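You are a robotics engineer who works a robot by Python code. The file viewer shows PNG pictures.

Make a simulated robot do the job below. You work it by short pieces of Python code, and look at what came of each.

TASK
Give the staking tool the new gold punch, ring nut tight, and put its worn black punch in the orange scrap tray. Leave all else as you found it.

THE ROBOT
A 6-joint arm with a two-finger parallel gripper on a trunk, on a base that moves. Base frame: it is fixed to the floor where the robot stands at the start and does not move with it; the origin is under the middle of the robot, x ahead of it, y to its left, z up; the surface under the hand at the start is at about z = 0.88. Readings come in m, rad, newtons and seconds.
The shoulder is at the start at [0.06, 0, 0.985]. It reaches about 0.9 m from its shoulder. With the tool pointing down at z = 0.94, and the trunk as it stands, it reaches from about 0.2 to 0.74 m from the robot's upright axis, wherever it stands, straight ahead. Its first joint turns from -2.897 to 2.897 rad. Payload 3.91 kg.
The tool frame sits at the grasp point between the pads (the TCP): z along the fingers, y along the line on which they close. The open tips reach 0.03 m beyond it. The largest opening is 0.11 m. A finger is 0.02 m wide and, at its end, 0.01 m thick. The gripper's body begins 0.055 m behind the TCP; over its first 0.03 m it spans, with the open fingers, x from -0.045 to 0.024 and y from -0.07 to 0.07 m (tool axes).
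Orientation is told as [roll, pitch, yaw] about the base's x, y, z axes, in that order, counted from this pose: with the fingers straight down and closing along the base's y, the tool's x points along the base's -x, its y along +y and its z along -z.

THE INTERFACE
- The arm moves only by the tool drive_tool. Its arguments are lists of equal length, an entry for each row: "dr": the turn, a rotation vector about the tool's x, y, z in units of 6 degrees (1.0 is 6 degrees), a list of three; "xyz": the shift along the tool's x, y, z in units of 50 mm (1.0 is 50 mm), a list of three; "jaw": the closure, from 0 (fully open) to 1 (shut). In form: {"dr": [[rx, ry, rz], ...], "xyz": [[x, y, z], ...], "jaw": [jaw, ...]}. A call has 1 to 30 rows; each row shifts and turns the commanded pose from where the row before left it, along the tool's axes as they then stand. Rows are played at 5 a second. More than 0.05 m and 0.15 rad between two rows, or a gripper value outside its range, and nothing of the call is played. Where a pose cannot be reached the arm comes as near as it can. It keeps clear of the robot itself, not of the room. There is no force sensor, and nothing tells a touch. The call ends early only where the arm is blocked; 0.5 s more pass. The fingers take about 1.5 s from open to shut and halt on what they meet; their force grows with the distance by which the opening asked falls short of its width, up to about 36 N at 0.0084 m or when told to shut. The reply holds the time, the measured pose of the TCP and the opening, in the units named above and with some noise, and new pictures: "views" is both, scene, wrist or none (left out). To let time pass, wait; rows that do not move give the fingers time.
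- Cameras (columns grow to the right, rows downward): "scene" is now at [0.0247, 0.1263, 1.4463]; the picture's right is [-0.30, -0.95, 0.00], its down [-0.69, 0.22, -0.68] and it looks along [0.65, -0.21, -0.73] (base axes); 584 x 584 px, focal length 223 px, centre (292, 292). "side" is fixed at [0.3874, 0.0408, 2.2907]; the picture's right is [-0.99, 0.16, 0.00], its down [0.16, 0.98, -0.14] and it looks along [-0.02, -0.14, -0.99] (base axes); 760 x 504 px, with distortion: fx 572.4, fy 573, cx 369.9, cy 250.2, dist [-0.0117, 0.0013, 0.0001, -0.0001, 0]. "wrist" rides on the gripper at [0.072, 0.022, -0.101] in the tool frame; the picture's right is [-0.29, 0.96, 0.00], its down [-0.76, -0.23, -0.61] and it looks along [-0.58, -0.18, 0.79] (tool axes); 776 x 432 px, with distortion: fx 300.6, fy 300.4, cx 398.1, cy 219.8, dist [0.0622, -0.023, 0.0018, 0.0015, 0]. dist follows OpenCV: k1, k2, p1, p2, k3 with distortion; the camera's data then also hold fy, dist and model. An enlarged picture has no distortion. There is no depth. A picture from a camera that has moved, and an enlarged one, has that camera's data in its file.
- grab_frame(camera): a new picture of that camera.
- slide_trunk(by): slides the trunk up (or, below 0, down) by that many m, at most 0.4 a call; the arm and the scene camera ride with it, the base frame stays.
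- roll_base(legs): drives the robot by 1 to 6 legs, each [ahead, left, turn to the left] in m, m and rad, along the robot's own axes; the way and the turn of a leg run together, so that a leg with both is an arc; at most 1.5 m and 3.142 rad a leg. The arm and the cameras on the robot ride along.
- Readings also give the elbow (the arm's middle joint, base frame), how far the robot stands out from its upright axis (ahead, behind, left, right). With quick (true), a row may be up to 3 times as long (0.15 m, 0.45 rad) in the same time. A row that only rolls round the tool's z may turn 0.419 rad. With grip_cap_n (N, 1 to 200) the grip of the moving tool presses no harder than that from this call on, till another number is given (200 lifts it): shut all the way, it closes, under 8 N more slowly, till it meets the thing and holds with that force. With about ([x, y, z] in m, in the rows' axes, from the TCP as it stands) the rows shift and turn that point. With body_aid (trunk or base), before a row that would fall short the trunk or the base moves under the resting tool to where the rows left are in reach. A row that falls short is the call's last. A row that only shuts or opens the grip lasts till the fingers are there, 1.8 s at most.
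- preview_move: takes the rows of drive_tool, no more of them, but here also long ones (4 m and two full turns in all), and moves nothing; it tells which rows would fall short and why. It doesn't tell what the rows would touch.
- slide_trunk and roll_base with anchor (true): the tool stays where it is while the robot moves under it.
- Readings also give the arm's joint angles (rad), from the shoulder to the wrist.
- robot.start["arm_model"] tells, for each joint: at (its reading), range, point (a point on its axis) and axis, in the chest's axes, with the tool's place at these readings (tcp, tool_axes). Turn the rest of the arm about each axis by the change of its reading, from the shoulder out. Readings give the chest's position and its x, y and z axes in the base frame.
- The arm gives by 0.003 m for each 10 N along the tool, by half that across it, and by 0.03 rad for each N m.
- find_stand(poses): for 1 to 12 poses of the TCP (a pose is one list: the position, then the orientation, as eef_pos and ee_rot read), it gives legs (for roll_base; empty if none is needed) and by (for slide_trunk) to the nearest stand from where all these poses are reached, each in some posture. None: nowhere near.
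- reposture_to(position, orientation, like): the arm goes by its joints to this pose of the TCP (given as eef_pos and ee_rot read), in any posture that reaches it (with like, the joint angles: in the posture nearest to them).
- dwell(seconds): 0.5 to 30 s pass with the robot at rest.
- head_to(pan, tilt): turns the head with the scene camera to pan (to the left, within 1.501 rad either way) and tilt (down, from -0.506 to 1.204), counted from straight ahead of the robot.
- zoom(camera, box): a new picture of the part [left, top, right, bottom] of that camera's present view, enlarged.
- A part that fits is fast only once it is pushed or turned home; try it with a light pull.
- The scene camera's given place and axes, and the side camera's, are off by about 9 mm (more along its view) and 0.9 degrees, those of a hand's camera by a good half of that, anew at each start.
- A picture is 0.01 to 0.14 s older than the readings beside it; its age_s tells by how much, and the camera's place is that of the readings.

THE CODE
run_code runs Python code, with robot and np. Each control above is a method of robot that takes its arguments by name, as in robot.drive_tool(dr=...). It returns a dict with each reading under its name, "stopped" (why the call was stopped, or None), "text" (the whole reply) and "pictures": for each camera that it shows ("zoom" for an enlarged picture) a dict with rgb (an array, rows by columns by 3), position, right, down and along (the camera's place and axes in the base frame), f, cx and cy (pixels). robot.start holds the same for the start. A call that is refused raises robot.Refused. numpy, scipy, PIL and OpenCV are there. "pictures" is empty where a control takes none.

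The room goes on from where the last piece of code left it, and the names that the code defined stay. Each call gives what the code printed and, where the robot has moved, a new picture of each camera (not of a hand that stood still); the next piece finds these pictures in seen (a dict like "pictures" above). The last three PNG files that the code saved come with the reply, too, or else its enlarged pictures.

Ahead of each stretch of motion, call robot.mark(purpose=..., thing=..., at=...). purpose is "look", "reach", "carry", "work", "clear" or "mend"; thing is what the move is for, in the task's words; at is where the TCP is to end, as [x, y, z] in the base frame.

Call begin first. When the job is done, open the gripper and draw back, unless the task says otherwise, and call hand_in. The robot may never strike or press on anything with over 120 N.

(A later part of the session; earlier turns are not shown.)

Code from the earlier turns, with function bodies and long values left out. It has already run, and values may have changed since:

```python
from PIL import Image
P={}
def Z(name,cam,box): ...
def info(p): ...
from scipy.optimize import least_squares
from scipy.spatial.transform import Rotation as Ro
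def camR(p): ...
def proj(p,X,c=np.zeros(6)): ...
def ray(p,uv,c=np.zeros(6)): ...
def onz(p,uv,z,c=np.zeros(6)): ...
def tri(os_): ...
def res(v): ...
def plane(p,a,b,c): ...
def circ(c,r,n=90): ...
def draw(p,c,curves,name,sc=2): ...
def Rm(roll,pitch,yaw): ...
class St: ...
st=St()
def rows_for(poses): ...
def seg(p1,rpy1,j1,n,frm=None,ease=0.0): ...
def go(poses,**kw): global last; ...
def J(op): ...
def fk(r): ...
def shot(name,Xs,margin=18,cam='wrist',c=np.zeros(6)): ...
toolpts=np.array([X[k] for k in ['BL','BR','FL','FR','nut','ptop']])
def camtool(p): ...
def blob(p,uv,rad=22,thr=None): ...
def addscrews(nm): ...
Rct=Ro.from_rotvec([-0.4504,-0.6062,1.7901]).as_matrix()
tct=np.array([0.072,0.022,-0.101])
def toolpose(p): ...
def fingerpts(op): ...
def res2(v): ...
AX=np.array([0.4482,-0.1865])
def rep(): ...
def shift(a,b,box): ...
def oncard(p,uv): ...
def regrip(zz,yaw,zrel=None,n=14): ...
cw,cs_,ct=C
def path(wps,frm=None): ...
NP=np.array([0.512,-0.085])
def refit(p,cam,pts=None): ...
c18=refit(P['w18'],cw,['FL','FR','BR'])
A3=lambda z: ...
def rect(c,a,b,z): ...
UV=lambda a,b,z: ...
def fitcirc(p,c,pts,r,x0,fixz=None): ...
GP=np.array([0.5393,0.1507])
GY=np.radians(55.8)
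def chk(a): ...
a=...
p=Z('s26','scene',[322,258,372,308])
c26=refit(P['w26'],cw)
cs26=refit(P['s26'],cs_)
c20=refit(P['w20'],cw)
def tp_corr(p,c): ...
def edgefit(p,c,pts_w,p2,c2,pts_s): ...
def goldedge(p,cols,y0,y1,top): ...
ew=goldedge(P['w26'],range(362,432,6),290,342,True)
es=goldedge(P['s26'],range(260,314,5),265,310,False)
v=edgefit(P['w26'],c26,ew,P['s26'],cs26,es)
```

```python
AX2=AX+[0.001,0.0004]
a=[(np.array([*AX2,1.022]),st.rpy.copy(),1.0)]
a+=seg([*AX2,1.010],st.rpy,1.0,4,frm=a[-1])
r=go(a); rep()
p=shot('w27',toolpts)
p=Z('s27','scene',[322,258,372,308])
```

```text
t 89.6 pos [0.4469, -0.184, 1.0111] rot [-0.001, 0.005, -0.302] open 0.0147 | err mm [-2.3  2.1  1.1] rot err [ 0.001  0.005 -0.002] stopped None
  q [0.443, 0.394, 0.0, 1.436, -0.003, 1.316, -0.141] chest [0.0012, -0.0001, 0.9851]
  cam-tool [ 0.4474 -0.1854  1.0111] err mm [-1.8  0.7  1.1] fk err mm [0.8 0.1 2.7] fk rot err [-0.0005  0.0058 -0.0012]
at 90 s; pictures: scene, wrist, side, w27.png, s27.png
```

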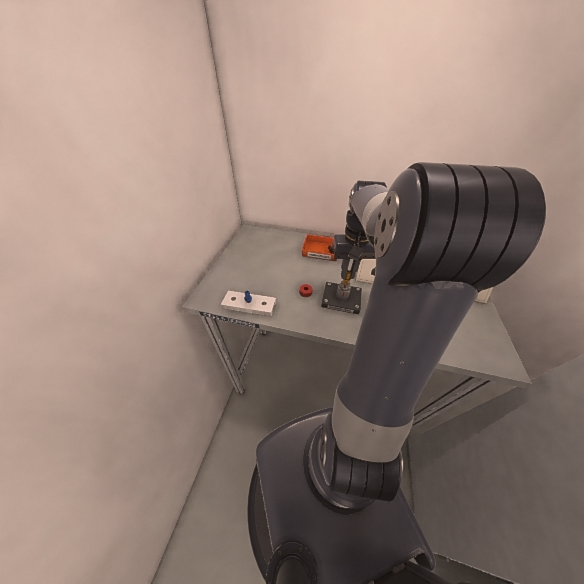

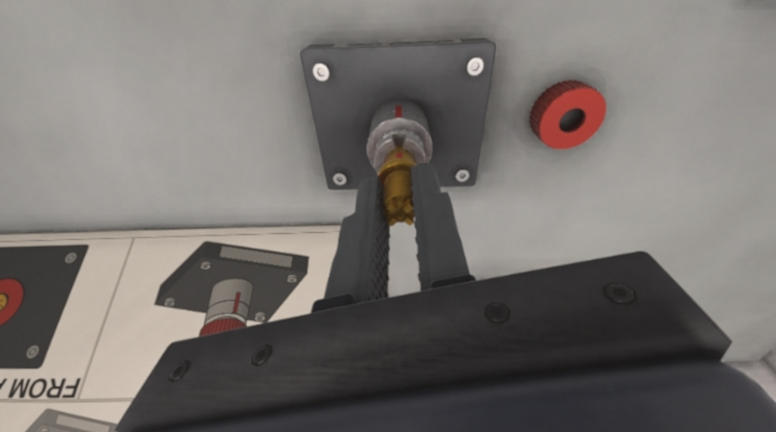

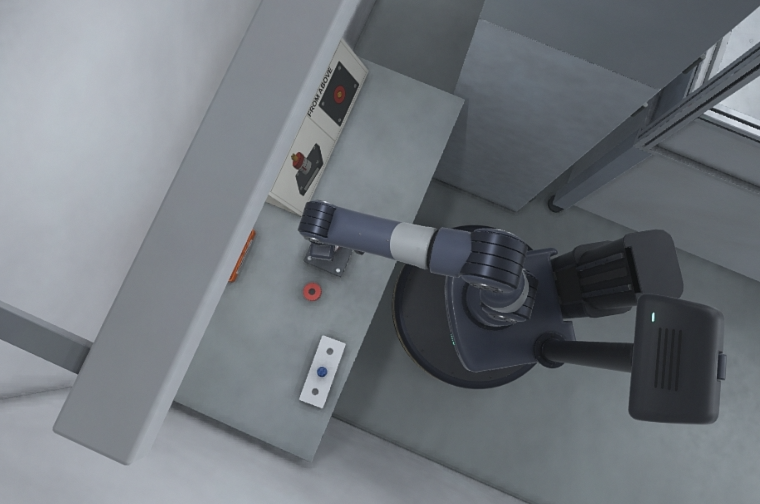

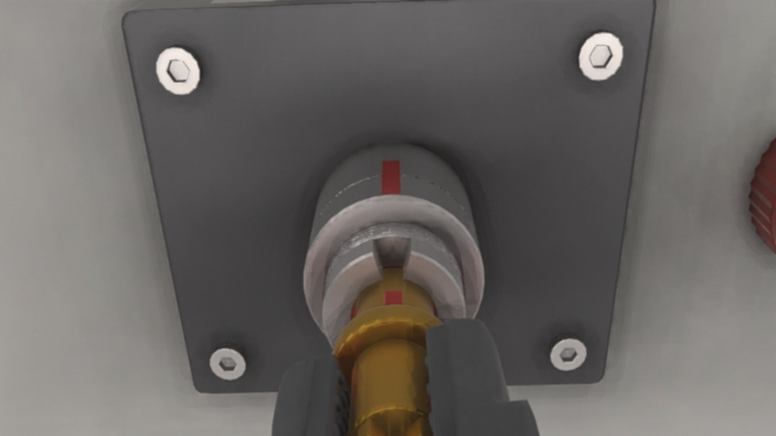

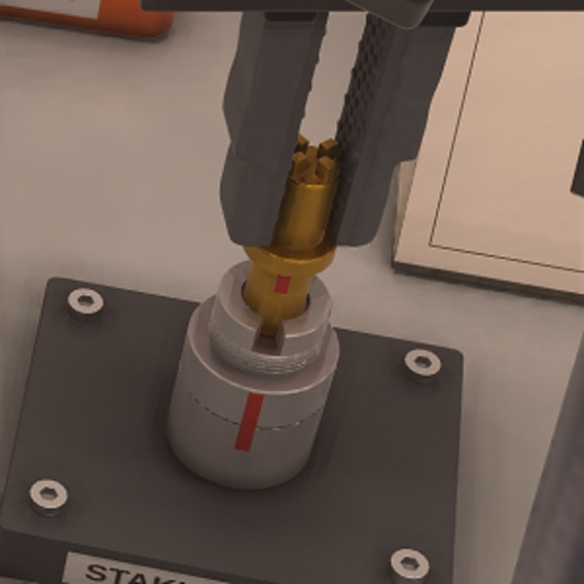

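```python
AX3=AX+[0.0007,0.0]
r=go(seg([*AX3,0.989],st.rpy,1.0,6,ease=0.4)); rep()
p=Z('w28','wrist',[340,130,470,260]); p['read']=last
p=Z('s28','scene',[325,268,365,308])
Image.fromarray(np.clip(np.hstack([P['s19']['rgb'],P['s28']['rgb']]).astype(float)*1.5,0,255).astype(np.uint8)).save('o1.png')
```

```text
t 91.0 pos [0.4479, -0.1856, 0.9948] rot [-0.002, 0.002, -0.302] open 0.0147 | err mm [-1.   0.9  5.8] rot err [-0.001  0.003 -0.002] stopped None
  q [0.443, 0.414, 0.0, 1.47, -0.002, 1.26, -0.141] chest [0.0007, 0.0002, 0.9854]
  cam-tool [ 0.4479 -0.1855  0.9924] err mm [-1.   1.   3.4] fk err mm [1.2 0.7 5. ] fk rot err [-0.0006  0.003  -0.0014]
at 91 s; pictures: scene, wrist, side, w28.png, s28.png, o1.png
```

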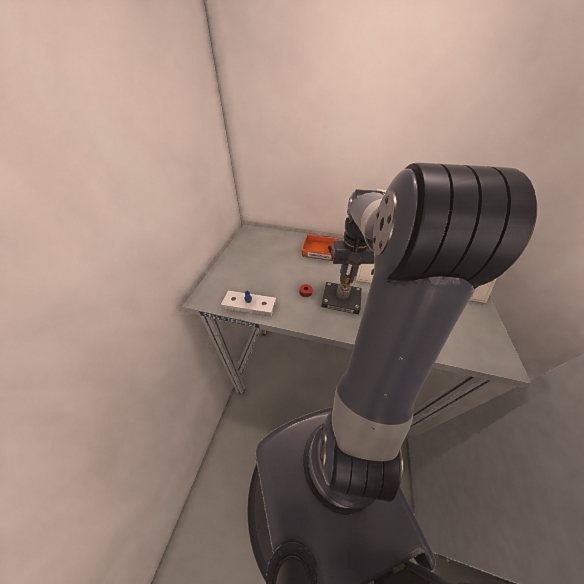

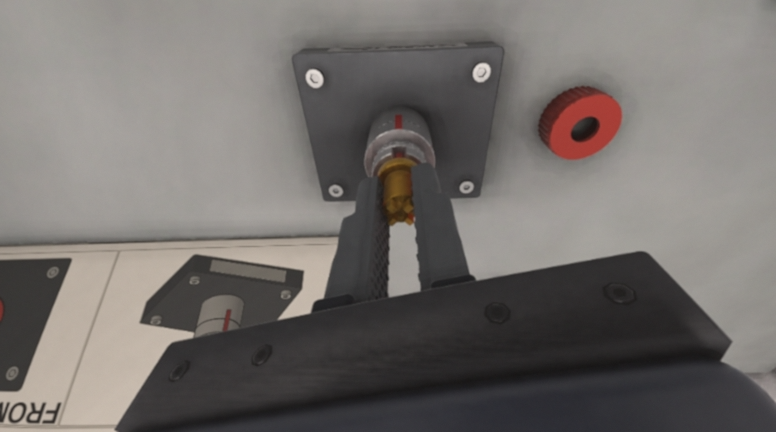

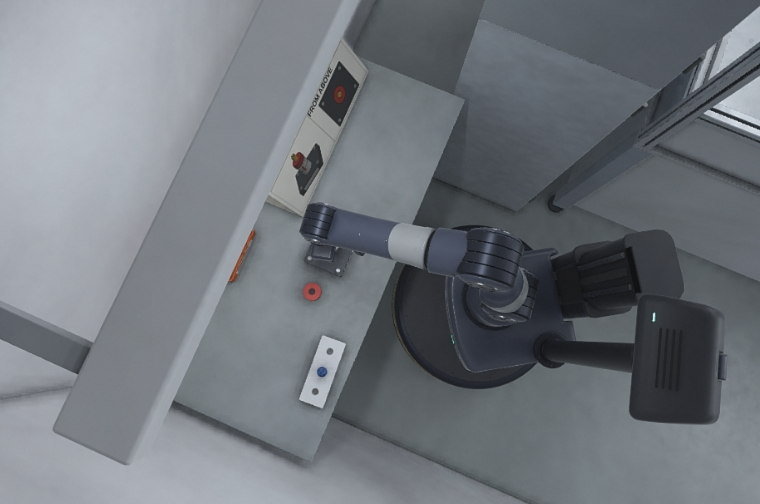

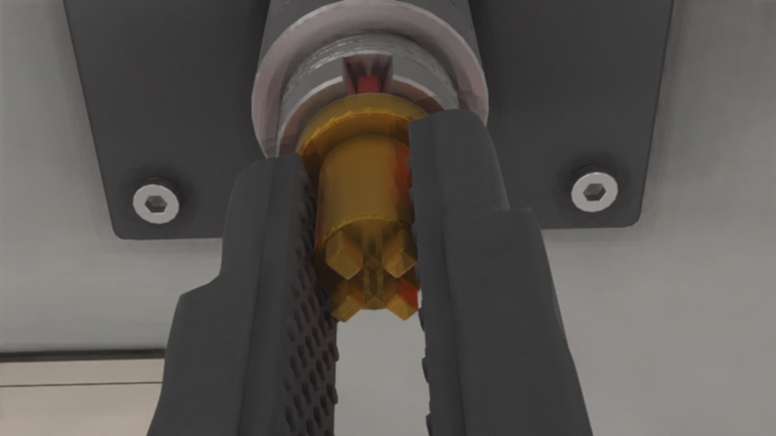

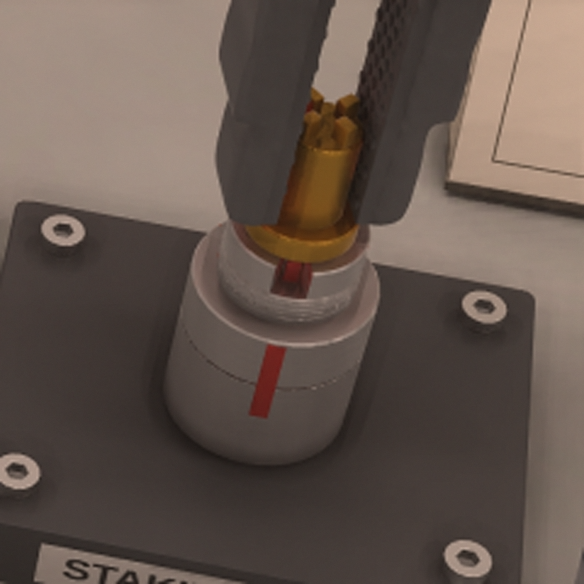

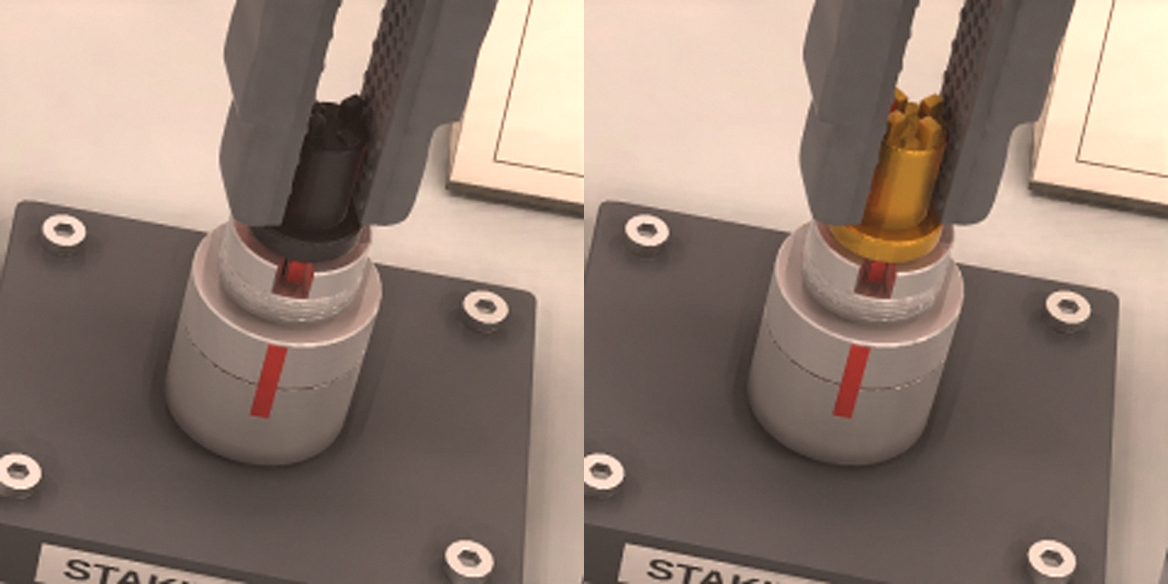

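```python
robot.mark(purpose='clear',thing='new gold punch',at=[*AX,1.03])
r=go([(np.array([*AX3,0.991]),st.rpy.copy(),J(0.02)),(np.array([*AX3,0.992]),st.rpy.copy(),J(0.034))]); 
robot.mark(purpose='reach',thing='ring nut',at=[*NP,0.9115])
a=chk(path([(3,[*AX3,1.03],[0,0,-0.12],J(0.044)),(6,[0.462,-0.165,1.042],[0,0,0.27],J(0.056)),(11,[0.503,-0.098,1.025],[0,0,0.96],J(0.06)),(16,[*NP,0.975],[0,0,1.65],J(0.06)),(18,[*NP,0.955],[0,0,1.85],J(0.06))]))
r=go(a); rep()
p=Z('w29','wrist',[330,105,470,215]); p['read']=last
p=Z('s29','scene',[285,265,335,315])
```

```text
t 91.8 pos [0.4471, -0.1839, 0.993] rot [-0.002, 0.004, -0.302] open 0.0335 | err mm [-1.8  2.6  1. ] rot err [-0.001  0.004 -0.002] stopped None
  q [0.445, 0.414, 0.0, 1.471, -0.003, 1.258, -0.141] chest [0.0011, -0.0, 0.9851]
max step 0.0198 0.146 18
t 95.8 pos [0.5108, -0.0826, 0.9559] rot [0.0, -0.005, 1.847] open 0.06 | err mm [-1.2  2.4  0.9] rot err [ 0.005  0.001 -0.003] stopped None
  q [0.185, 0.527, 0.0, 1.424, 0.003, 1.192, -2.035] chest [0.0014, 0.0002, 0.9851]
  cam-tool [ 0.5134 -0.0846  0.9558] err mm [1.4 0.4 0.8] fk err mm [ 1.6 -0.2  2.3] fk rot err [ 0.003   0.0016 -0.0011]
at 96 s; pictures: scene, wrist, side, w29.png, s29.png
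```

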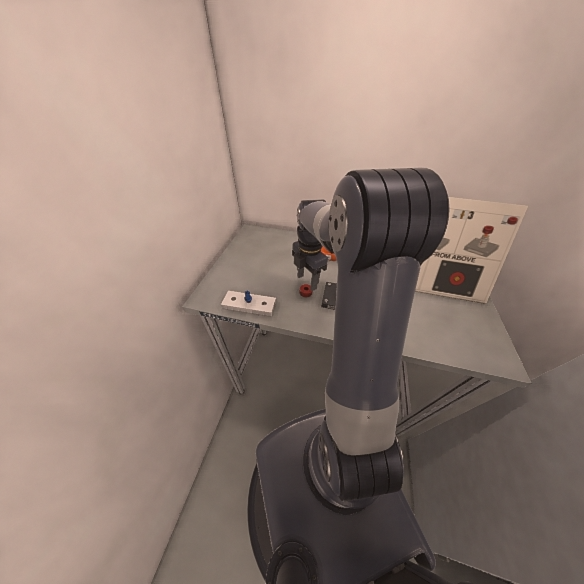

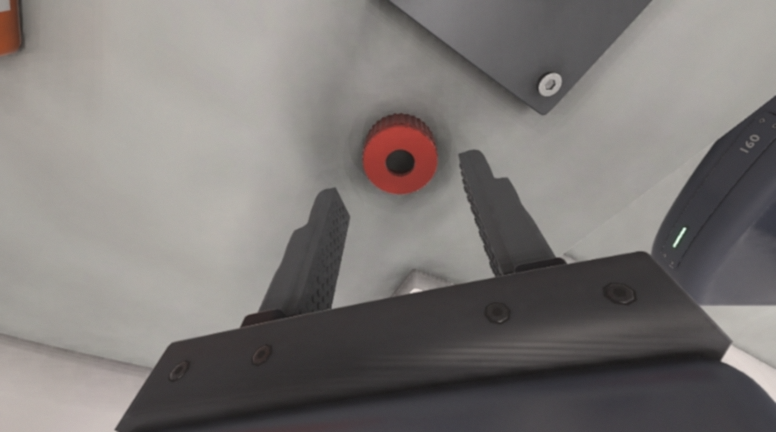

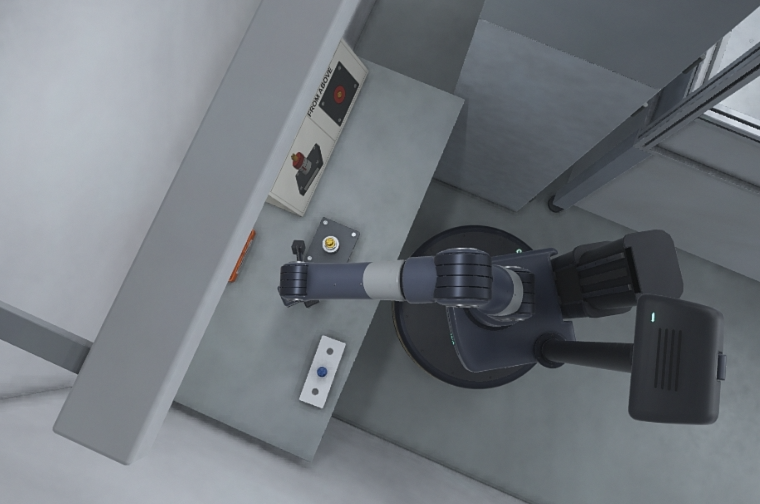

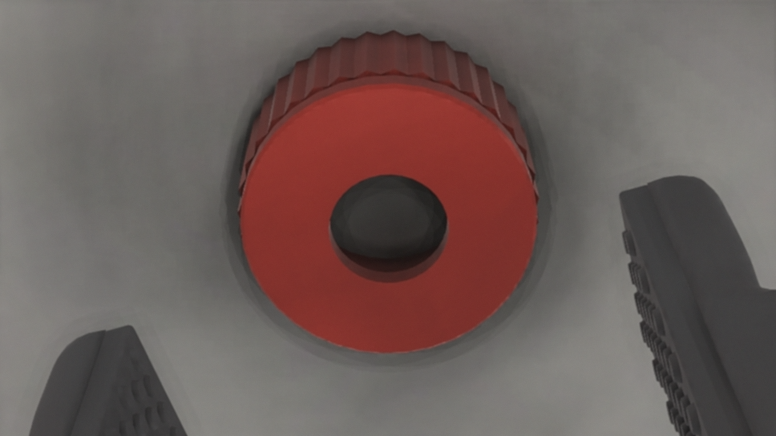

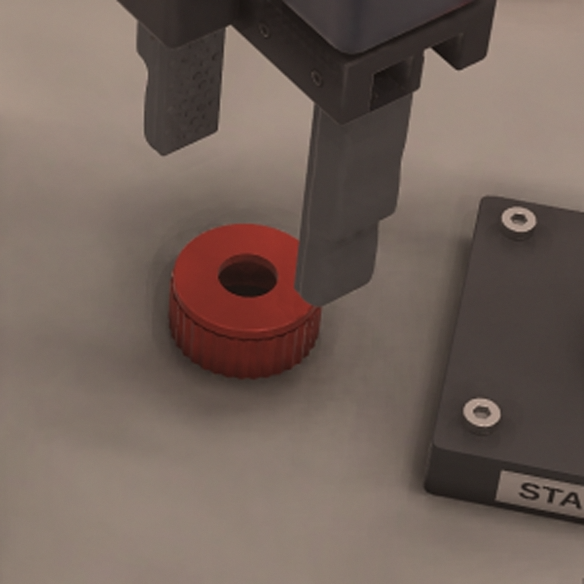

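```python
p=P['w29']; tp,Rt=toolpose(p)
hp=[(330,228),(447,228),(388,175),(388,283)]
q=np.mean([onz(p,uv,0.900,cw) for uv in hp],0); print(q,'rel tool',(q-tp)*1000, 'hole dia',np.linalg.norm(onz(p,hp[0],0.9,cw)-onz(p,hp[1],0.9,cw)))
print(tri([ray(p,(388.5,228),cw),ray(P['s29'],(248,275.5),cs26)]))
d=(q-(tp+Rt@[0,0,tp[2]-0.9]))[:2]; print('offset',d*1000)
NP2=st.p[:2]+np.clip(d,-.002,.002)
a=seg([*NP2,0.9115],[0,0,1.85],J(0.055),5,ease=0.6)
a+=[(a[-1][0],a[-1][1],1.0)]
r=go(a); rep()
p=Z('w30','wrist',[290,130,530,300]); p['read']=last
p=Z('s30','scene',[285,265,335,315])
```

```text
[ 0.5133 -0.0848  0.9   ] rel tool [ -0.1327  -0.2378 -55.8457] hole dia 0.0166858426475577
[ 0.513  -0.0846  0.8984]
offset [-0.1413 -0.4195]
t 98.2 pos [0.5099, -0.0839, 0.9141] rot [-0.003, 0.001, 1.846] open 0.0431 | err mm [-2.   1.5  2.6] rot err [-0.    -0.003 -0.004] stopped None
  q [0.183, 0.585, 0.0, 1.489, 0.002, 1.065, -2.032] chest [0.0013, 0.0002, 0.9852]
  cam-tool [ 0.5106 -0.0831  0.9123] err mm [-1.3  2.3  0.8] fk err mm [0.4 1.1 0.5] fk rot err [ 0.0013 -0.0022 -0.0021]
at 98 s; pictures: scene, wrist, side, w30.png, s30.png
```

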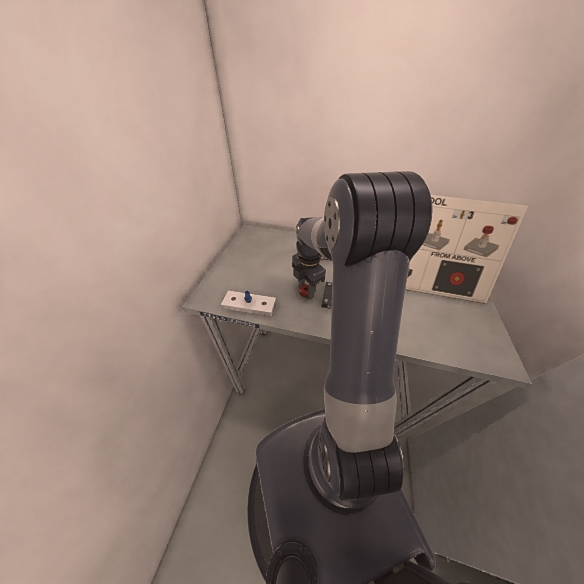

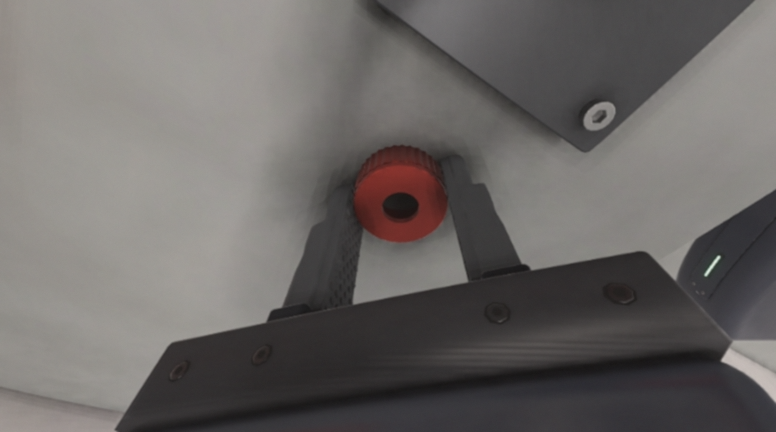

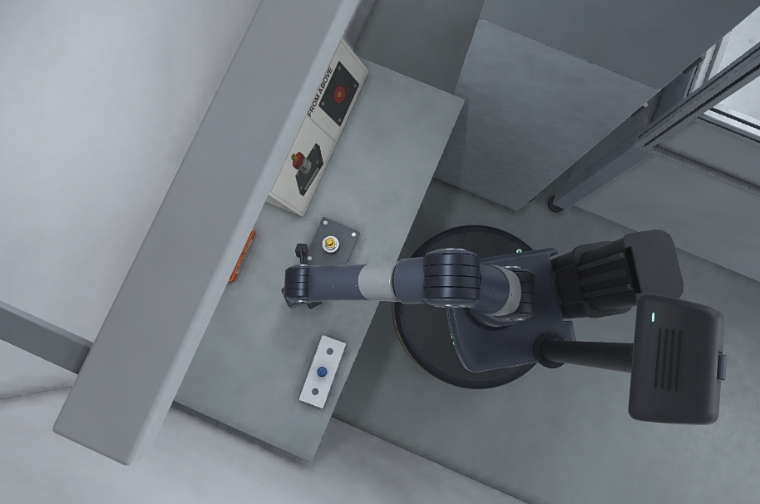

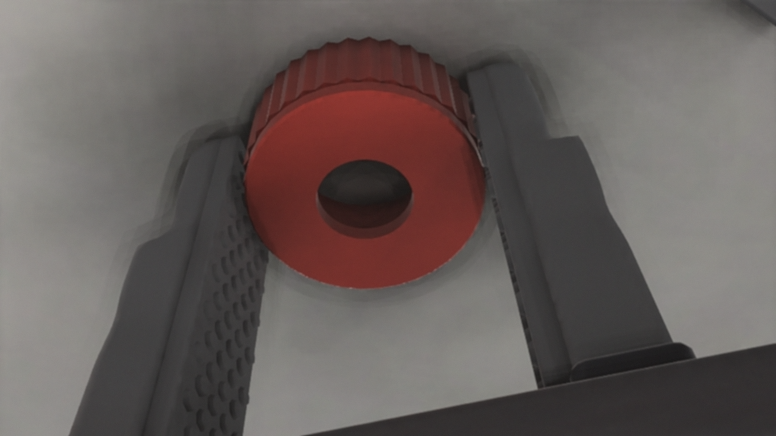

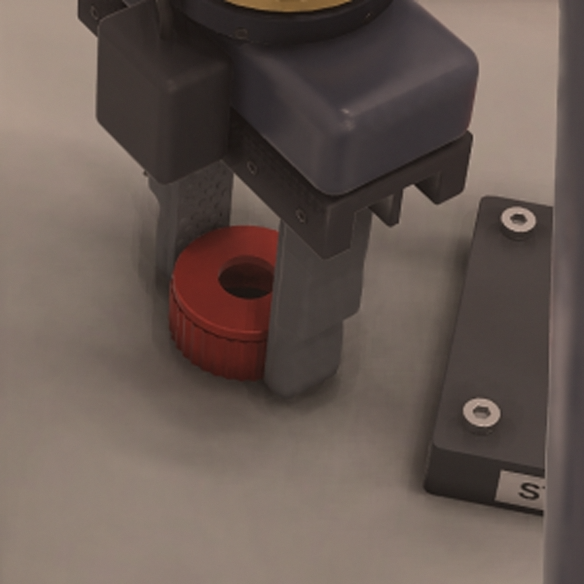

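```python
robot.mark(purpose='carry',thing='ring nut',at=[*AX,0.981])
a=chk(path([(2,[*NP2,0.95],[0,0,1.87],1),(5,[0.503,-0.10,1.025],[0,0,2.0],1),(8,[0.466,-0.158,1.042],[0,0,2.25],1),(11,[*AX,1.034],[0,0,2.38],1),(14,[*AX,1.008],[0,0,2.38],1)]))
r=go(a); rep()
p=shot('w31',toolpts)
p=Z('w31z','wrist',[290,130,530,300]); p['read']=last
p=Z('s31','scene',[322,258,372,308])
```

```text
max step 0.0299 0.095 14
t 101.4 pos [0.4465, -0.1866, 1.0088] rot [-0.001, -0.004, 2.381] open 0.0431 | err mm [-1.7 -0.1  0.8] rot err [0.003 0.002 0.001] stopped None
  q [0.449, 0.396, 0.0, 1.443, 0.002, 1.306, -2.827] chest [0.0012, -0.0, 0.9851]
  cam-tool [ 0.4483 -0.1868  1.0093] err mm [ 0.1 -0.3  1.3] fk err mm [ 1.  -0.7  1.6] fk rot err [ 0.0035  0.0028 -0.0025]
at 101 s; pictures: scene, wrist, side, w31.png, w31z.png, s31.png
```

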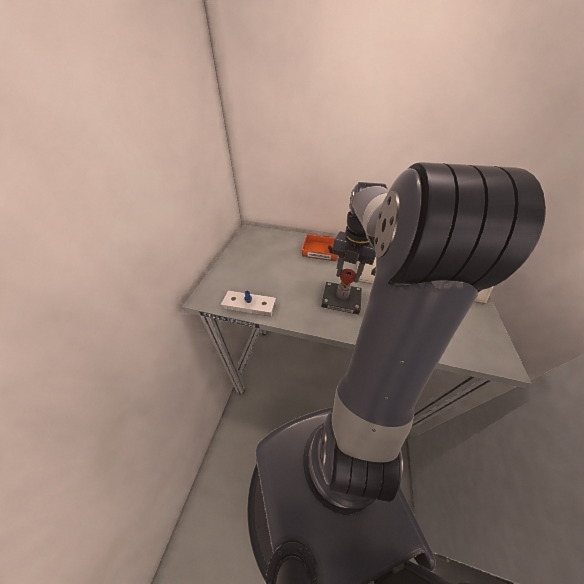

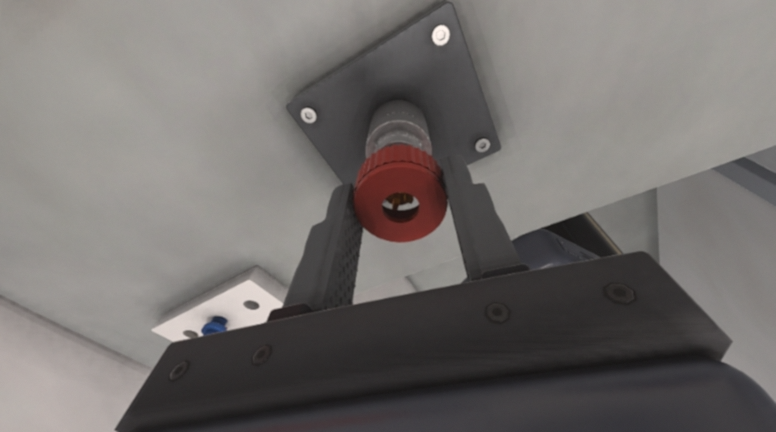

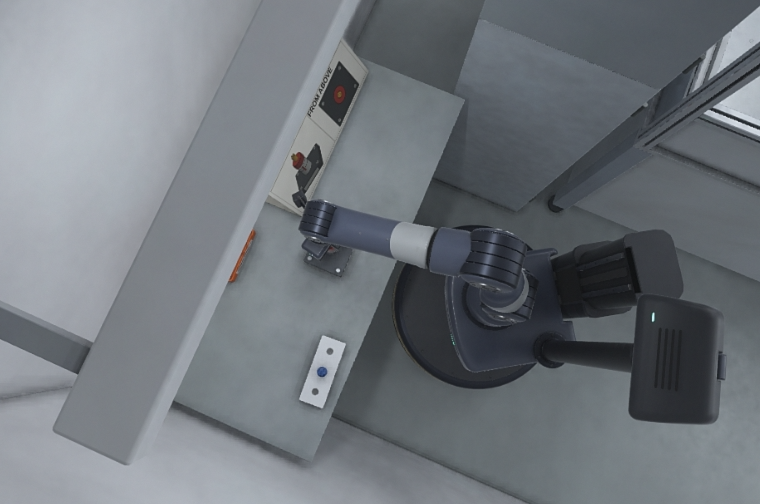

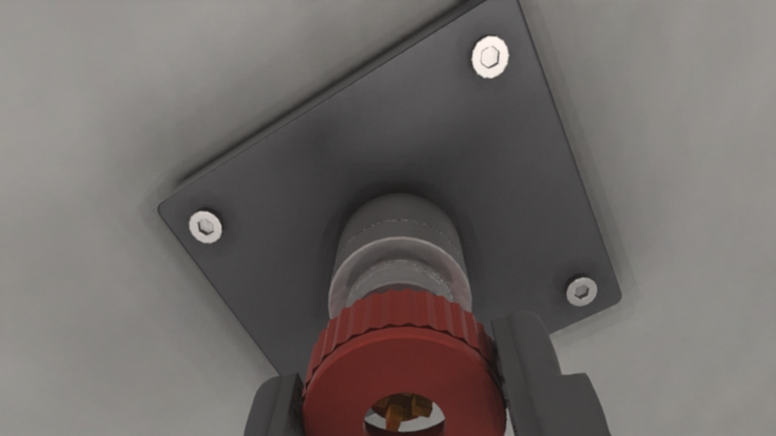

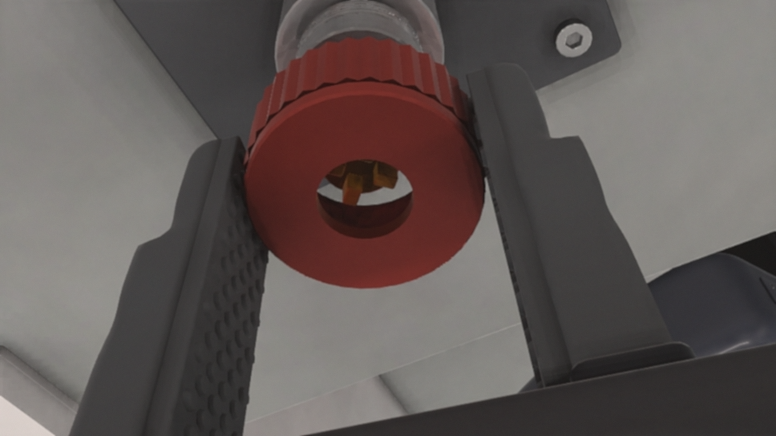

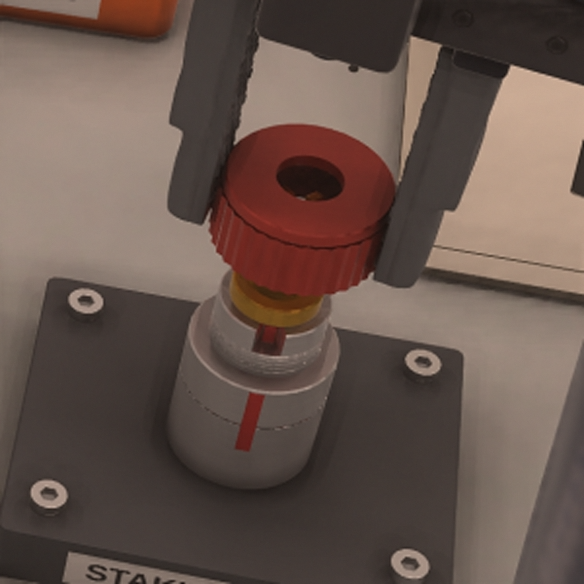

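```python
c31=refit(P['w31'],cw); cs31=refit(P['s31'],cs_)
tp,Rt=tp_corr(P['w31'],c31); print('tool',tp,(tp[:2]-AX)*1000)
q=tri([ray(P['w31z'],(364.8,198.5),c31),ray(P['s31'],(310,178.5),cs31)]); print('hole',q,(q[:2]-AX)*1000, Rt.T@(q-tp))
draw(P['s31'],cs31,[circ(A3(q[2]),0.0087),circ(A3(q[2]),0.0213)],'o1')
draw(P['w31z'],c31,[circ(A3(q[2]),0.0087),circ(A3(q[2]),0.0213),circ(A3(0.982),0.008)],'o2')
```

```text
BL [-2.3  1.2] 31.5
    BR [-1.7  1.1] 38.5
    FL [35.5 12. ] 14.5
    FR [-1.2  1.3] 28.8
  corr [-0.0001  0.0003 -0.0001  0.0065 -0.0173  0.0262]
    BL [ 0.1 -0.6] 28.5
    BR [-0.3 -0.5] 29.3
    FL [ 0.3 -0.1] 31.5
  corr [-0.0001 -0.0001 -0.0001 -0.0002  0.0001  0.0005]
tool [ 0.4505 -0.1861  1.009 ] [2.3464 0.3957]
hole [ 0.4493 -0.1867  0.9955] [ 1.1456 -0.18  ] [-0.0005  0.0012  0.0135]
at 101 s; pictures: o1.png, o2.png
```

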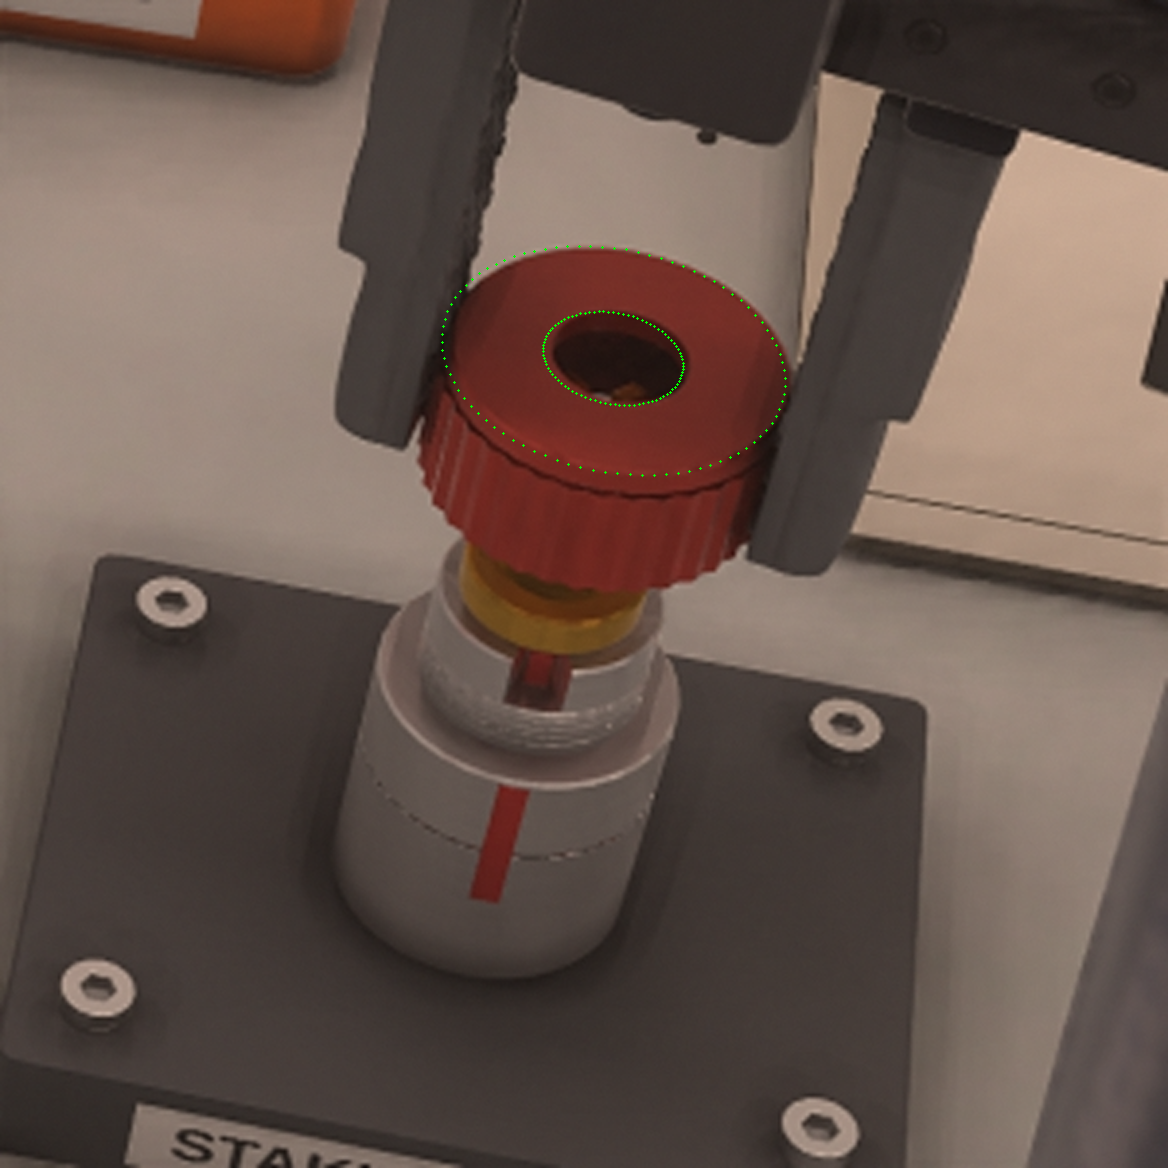

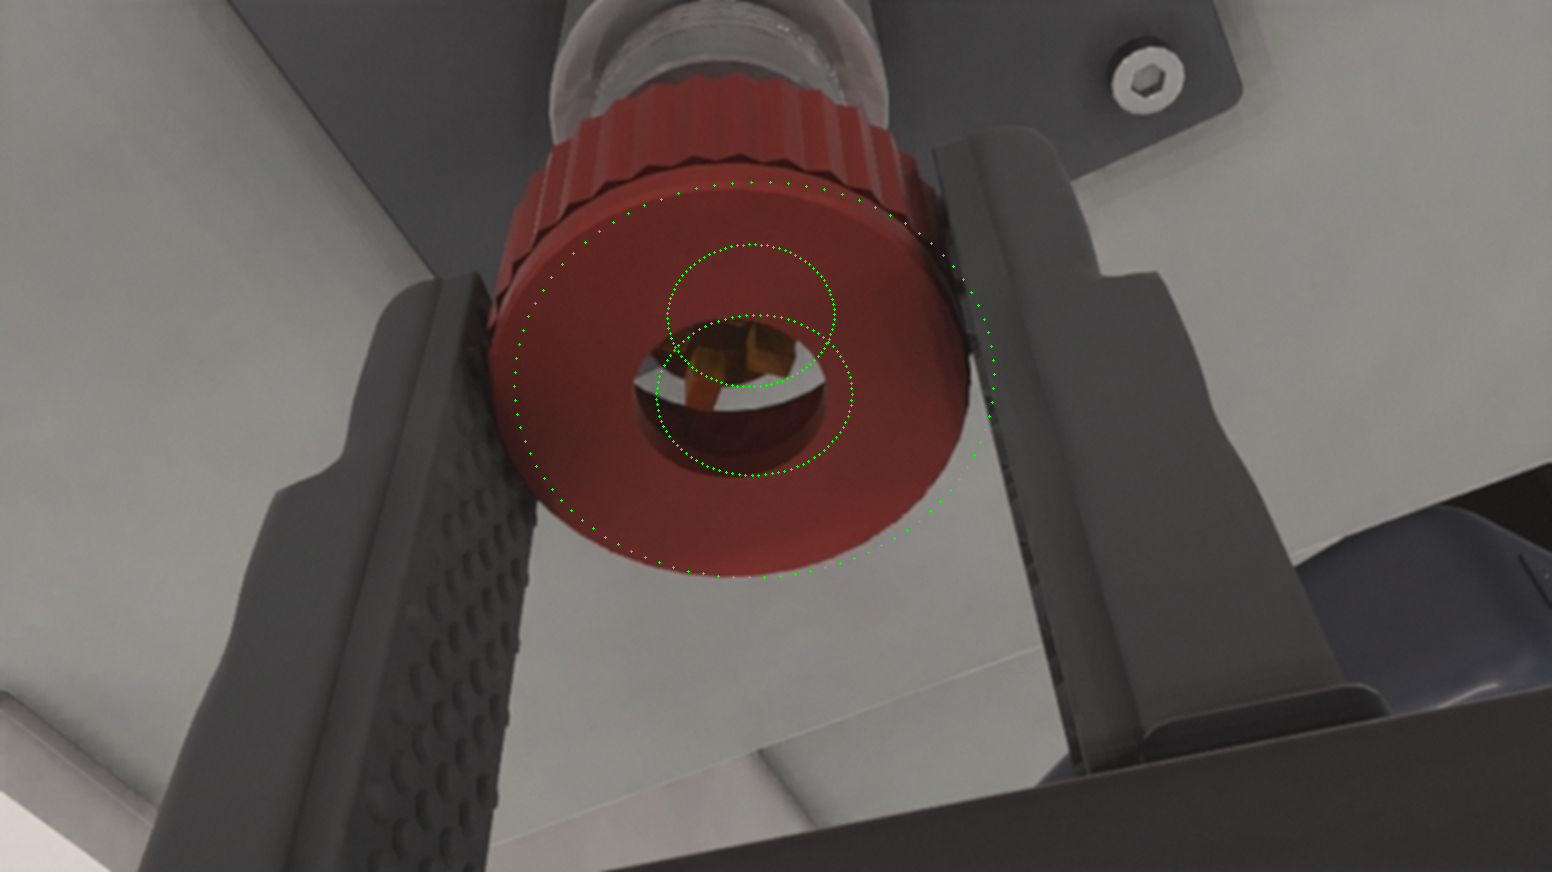

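```python
c31=refit(P['w31'],cw,['BL','BR','FR'])
tp,Rt=tp_corr(P['w31'],c31); print('tool',tp,(tp[:2]-AX)*1000)
q=tri([ray(P['w31z'],(364.8,198.5),c31),ray(P['s31'],(310,178.5),cs31)]); print('hole',q,(q[:2]-AX)*1000, Rt.T@(q-tp))
draw(P['w31z'],c31,[circ(A3(q[2]),0.0087),circ(A3(q[2]),0.0213),circ(A3(0.982),0.008)],'o2')
```

```text
BL [-2.3  1.2] 31.5
    BR [-1.7  1.1] 38.5
    FR [-1.2  1.3] 28.8
  corr [ 0.0004 -0.0004  0.0004  0.0005  0.0008  0.    ]
tool [ 0.448  -0.1872  1.0087] [-0.2224 -0.6772]
hole [ 0.4479 -0.1871  0.9959] [-0.3462 -0.6203] [-0.0001  0.      0.0128]
at 101 s; pictures: o2.png
```

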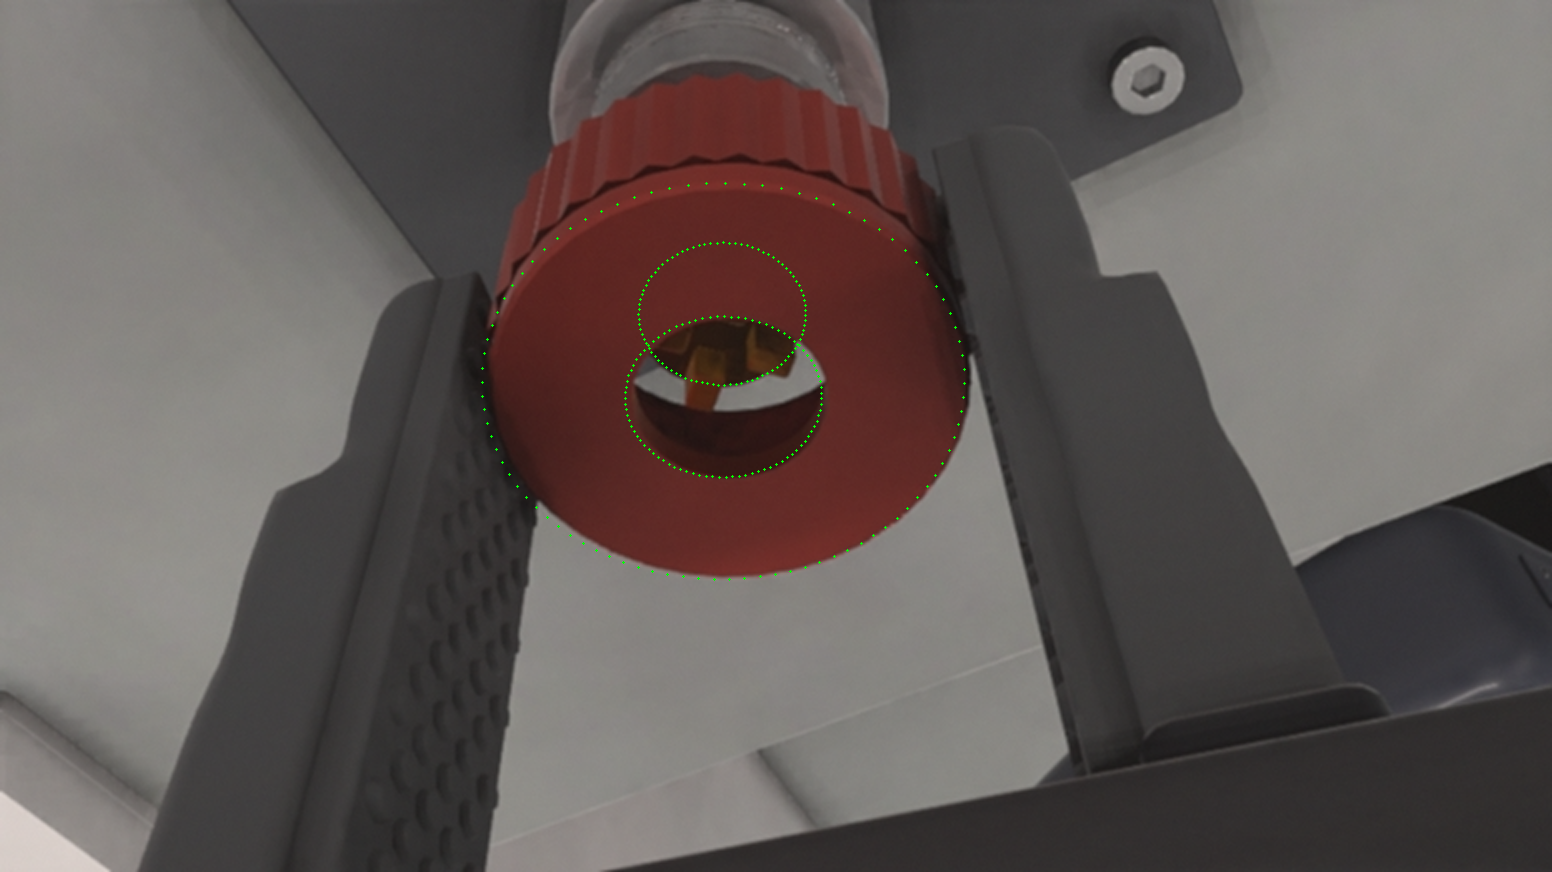

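```python
AX4=AX+[0.0003,0.0003]
r=go(seg([*AX4,0.992],st.rpy,1.0,6)); rep()
p=Z('w32','wrist',[290,130,530,300]); p['read']=last
p=Z('s32','scene',[320,255,375,310])
```

```text
t 103.1 pos [0.4468, -0.185, 0.9933] rot [-0.001, -0.004, 2.381] open 0.0431 | err mm [-1.7  1.2  1.3] rot err [0.003 0.002 0.001] stopped None
  q [0.447, 0.412, 0.0, 1.471, 0.002, 1.26, -2.826] chest [0.0011, -0.0, 0.9851]
  cam-tool [ 0.4493 -0.1858  0.9928] err mm [0.8 0.4 0.8] fk err mm [ 1.4 -0.5  2.1] fk rot err [ 0.0026  0.0009 -0.0016]
at 103 s; pictures: scene, wrist, side, w32.png, s32.png
```

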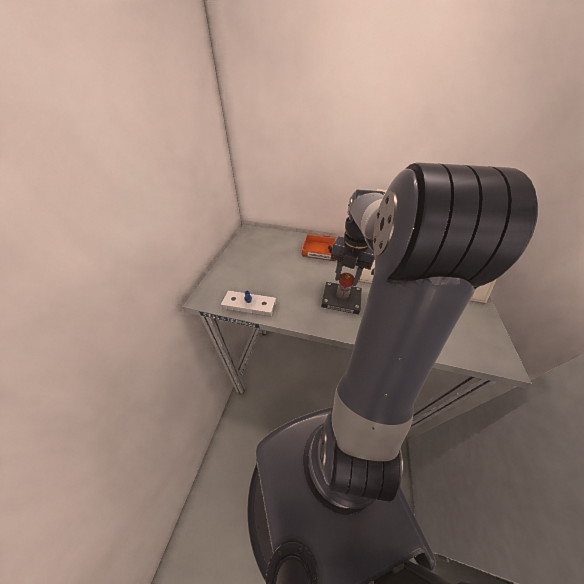

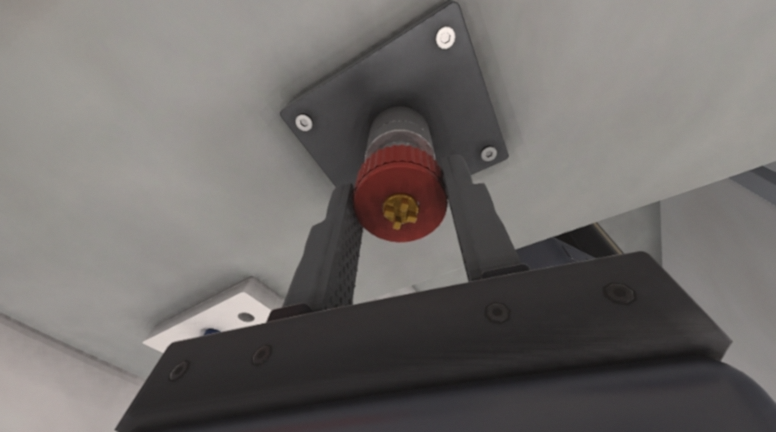

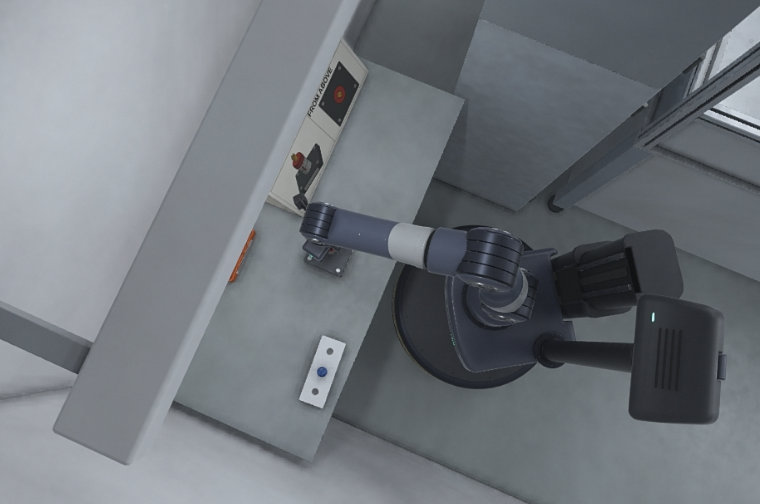

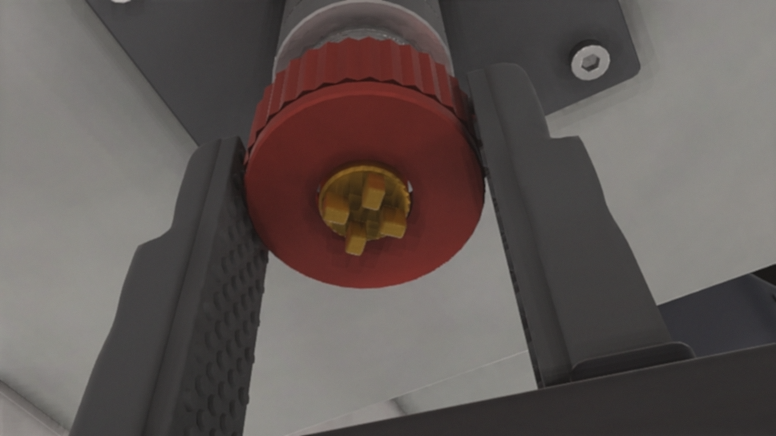

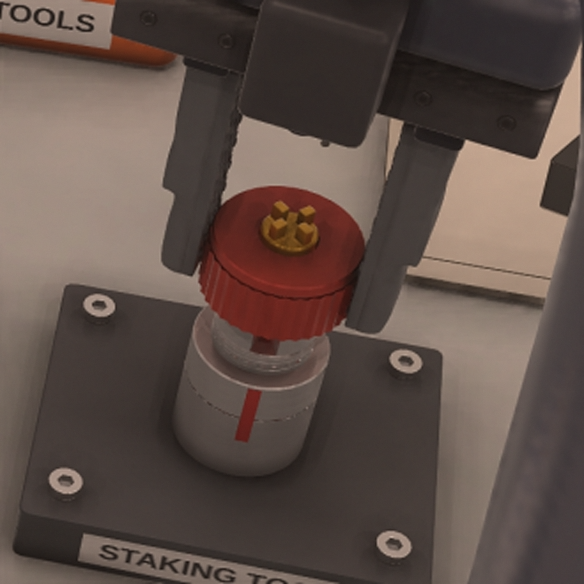

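```python
r=go(seg([*AX,0.978],st.rpy,1.0,5)); rep()
p=Z('w33','wrist',[290,130,530,300]); p['read']=last
p=Z('s33','scene',[320,255,375,310])
def nuth(k,ref='s14',h0=5.2,box=(225,296,320,341)):
    a=shift(P[ref],P[k],box); b=shift(P[ref],P[k],(45,460,90,505))
    h=h0-(a[1]-b[1])/2.5; print('  nut height over tight (mm)',round(h,2),a,b); return h
nuth('s33')
```

```text
t 104.2 pos [0.4456, -0.1841, 0.9833] rot [-0.002, 0.002, 2.376] open 0.0431 | err mm [-2.6  2.4  5.3] rot err [ 0.    -0.003 -0.004] stopped None
  q [0.447, 0.422, 0.0, 1.492, 0.002, 1.225, -2.824] chest [0.0009, -0.0, 0.9853]
  cam-tool [ 0.4488 -0.1856  0.9826] err mm [0.6 0.9 4.6] fk err mm [ 1.5 -0.2  5.6] fk rot err [ 0.0008 -0.0029 -0.0038]
  nut height over tight (mm) 6.0 [-1.34 -1.94  0.88] [-1.27  0.07  1.  ]
at 104 s; pictures: scene, wrist, side, w33.png, s33.png
```

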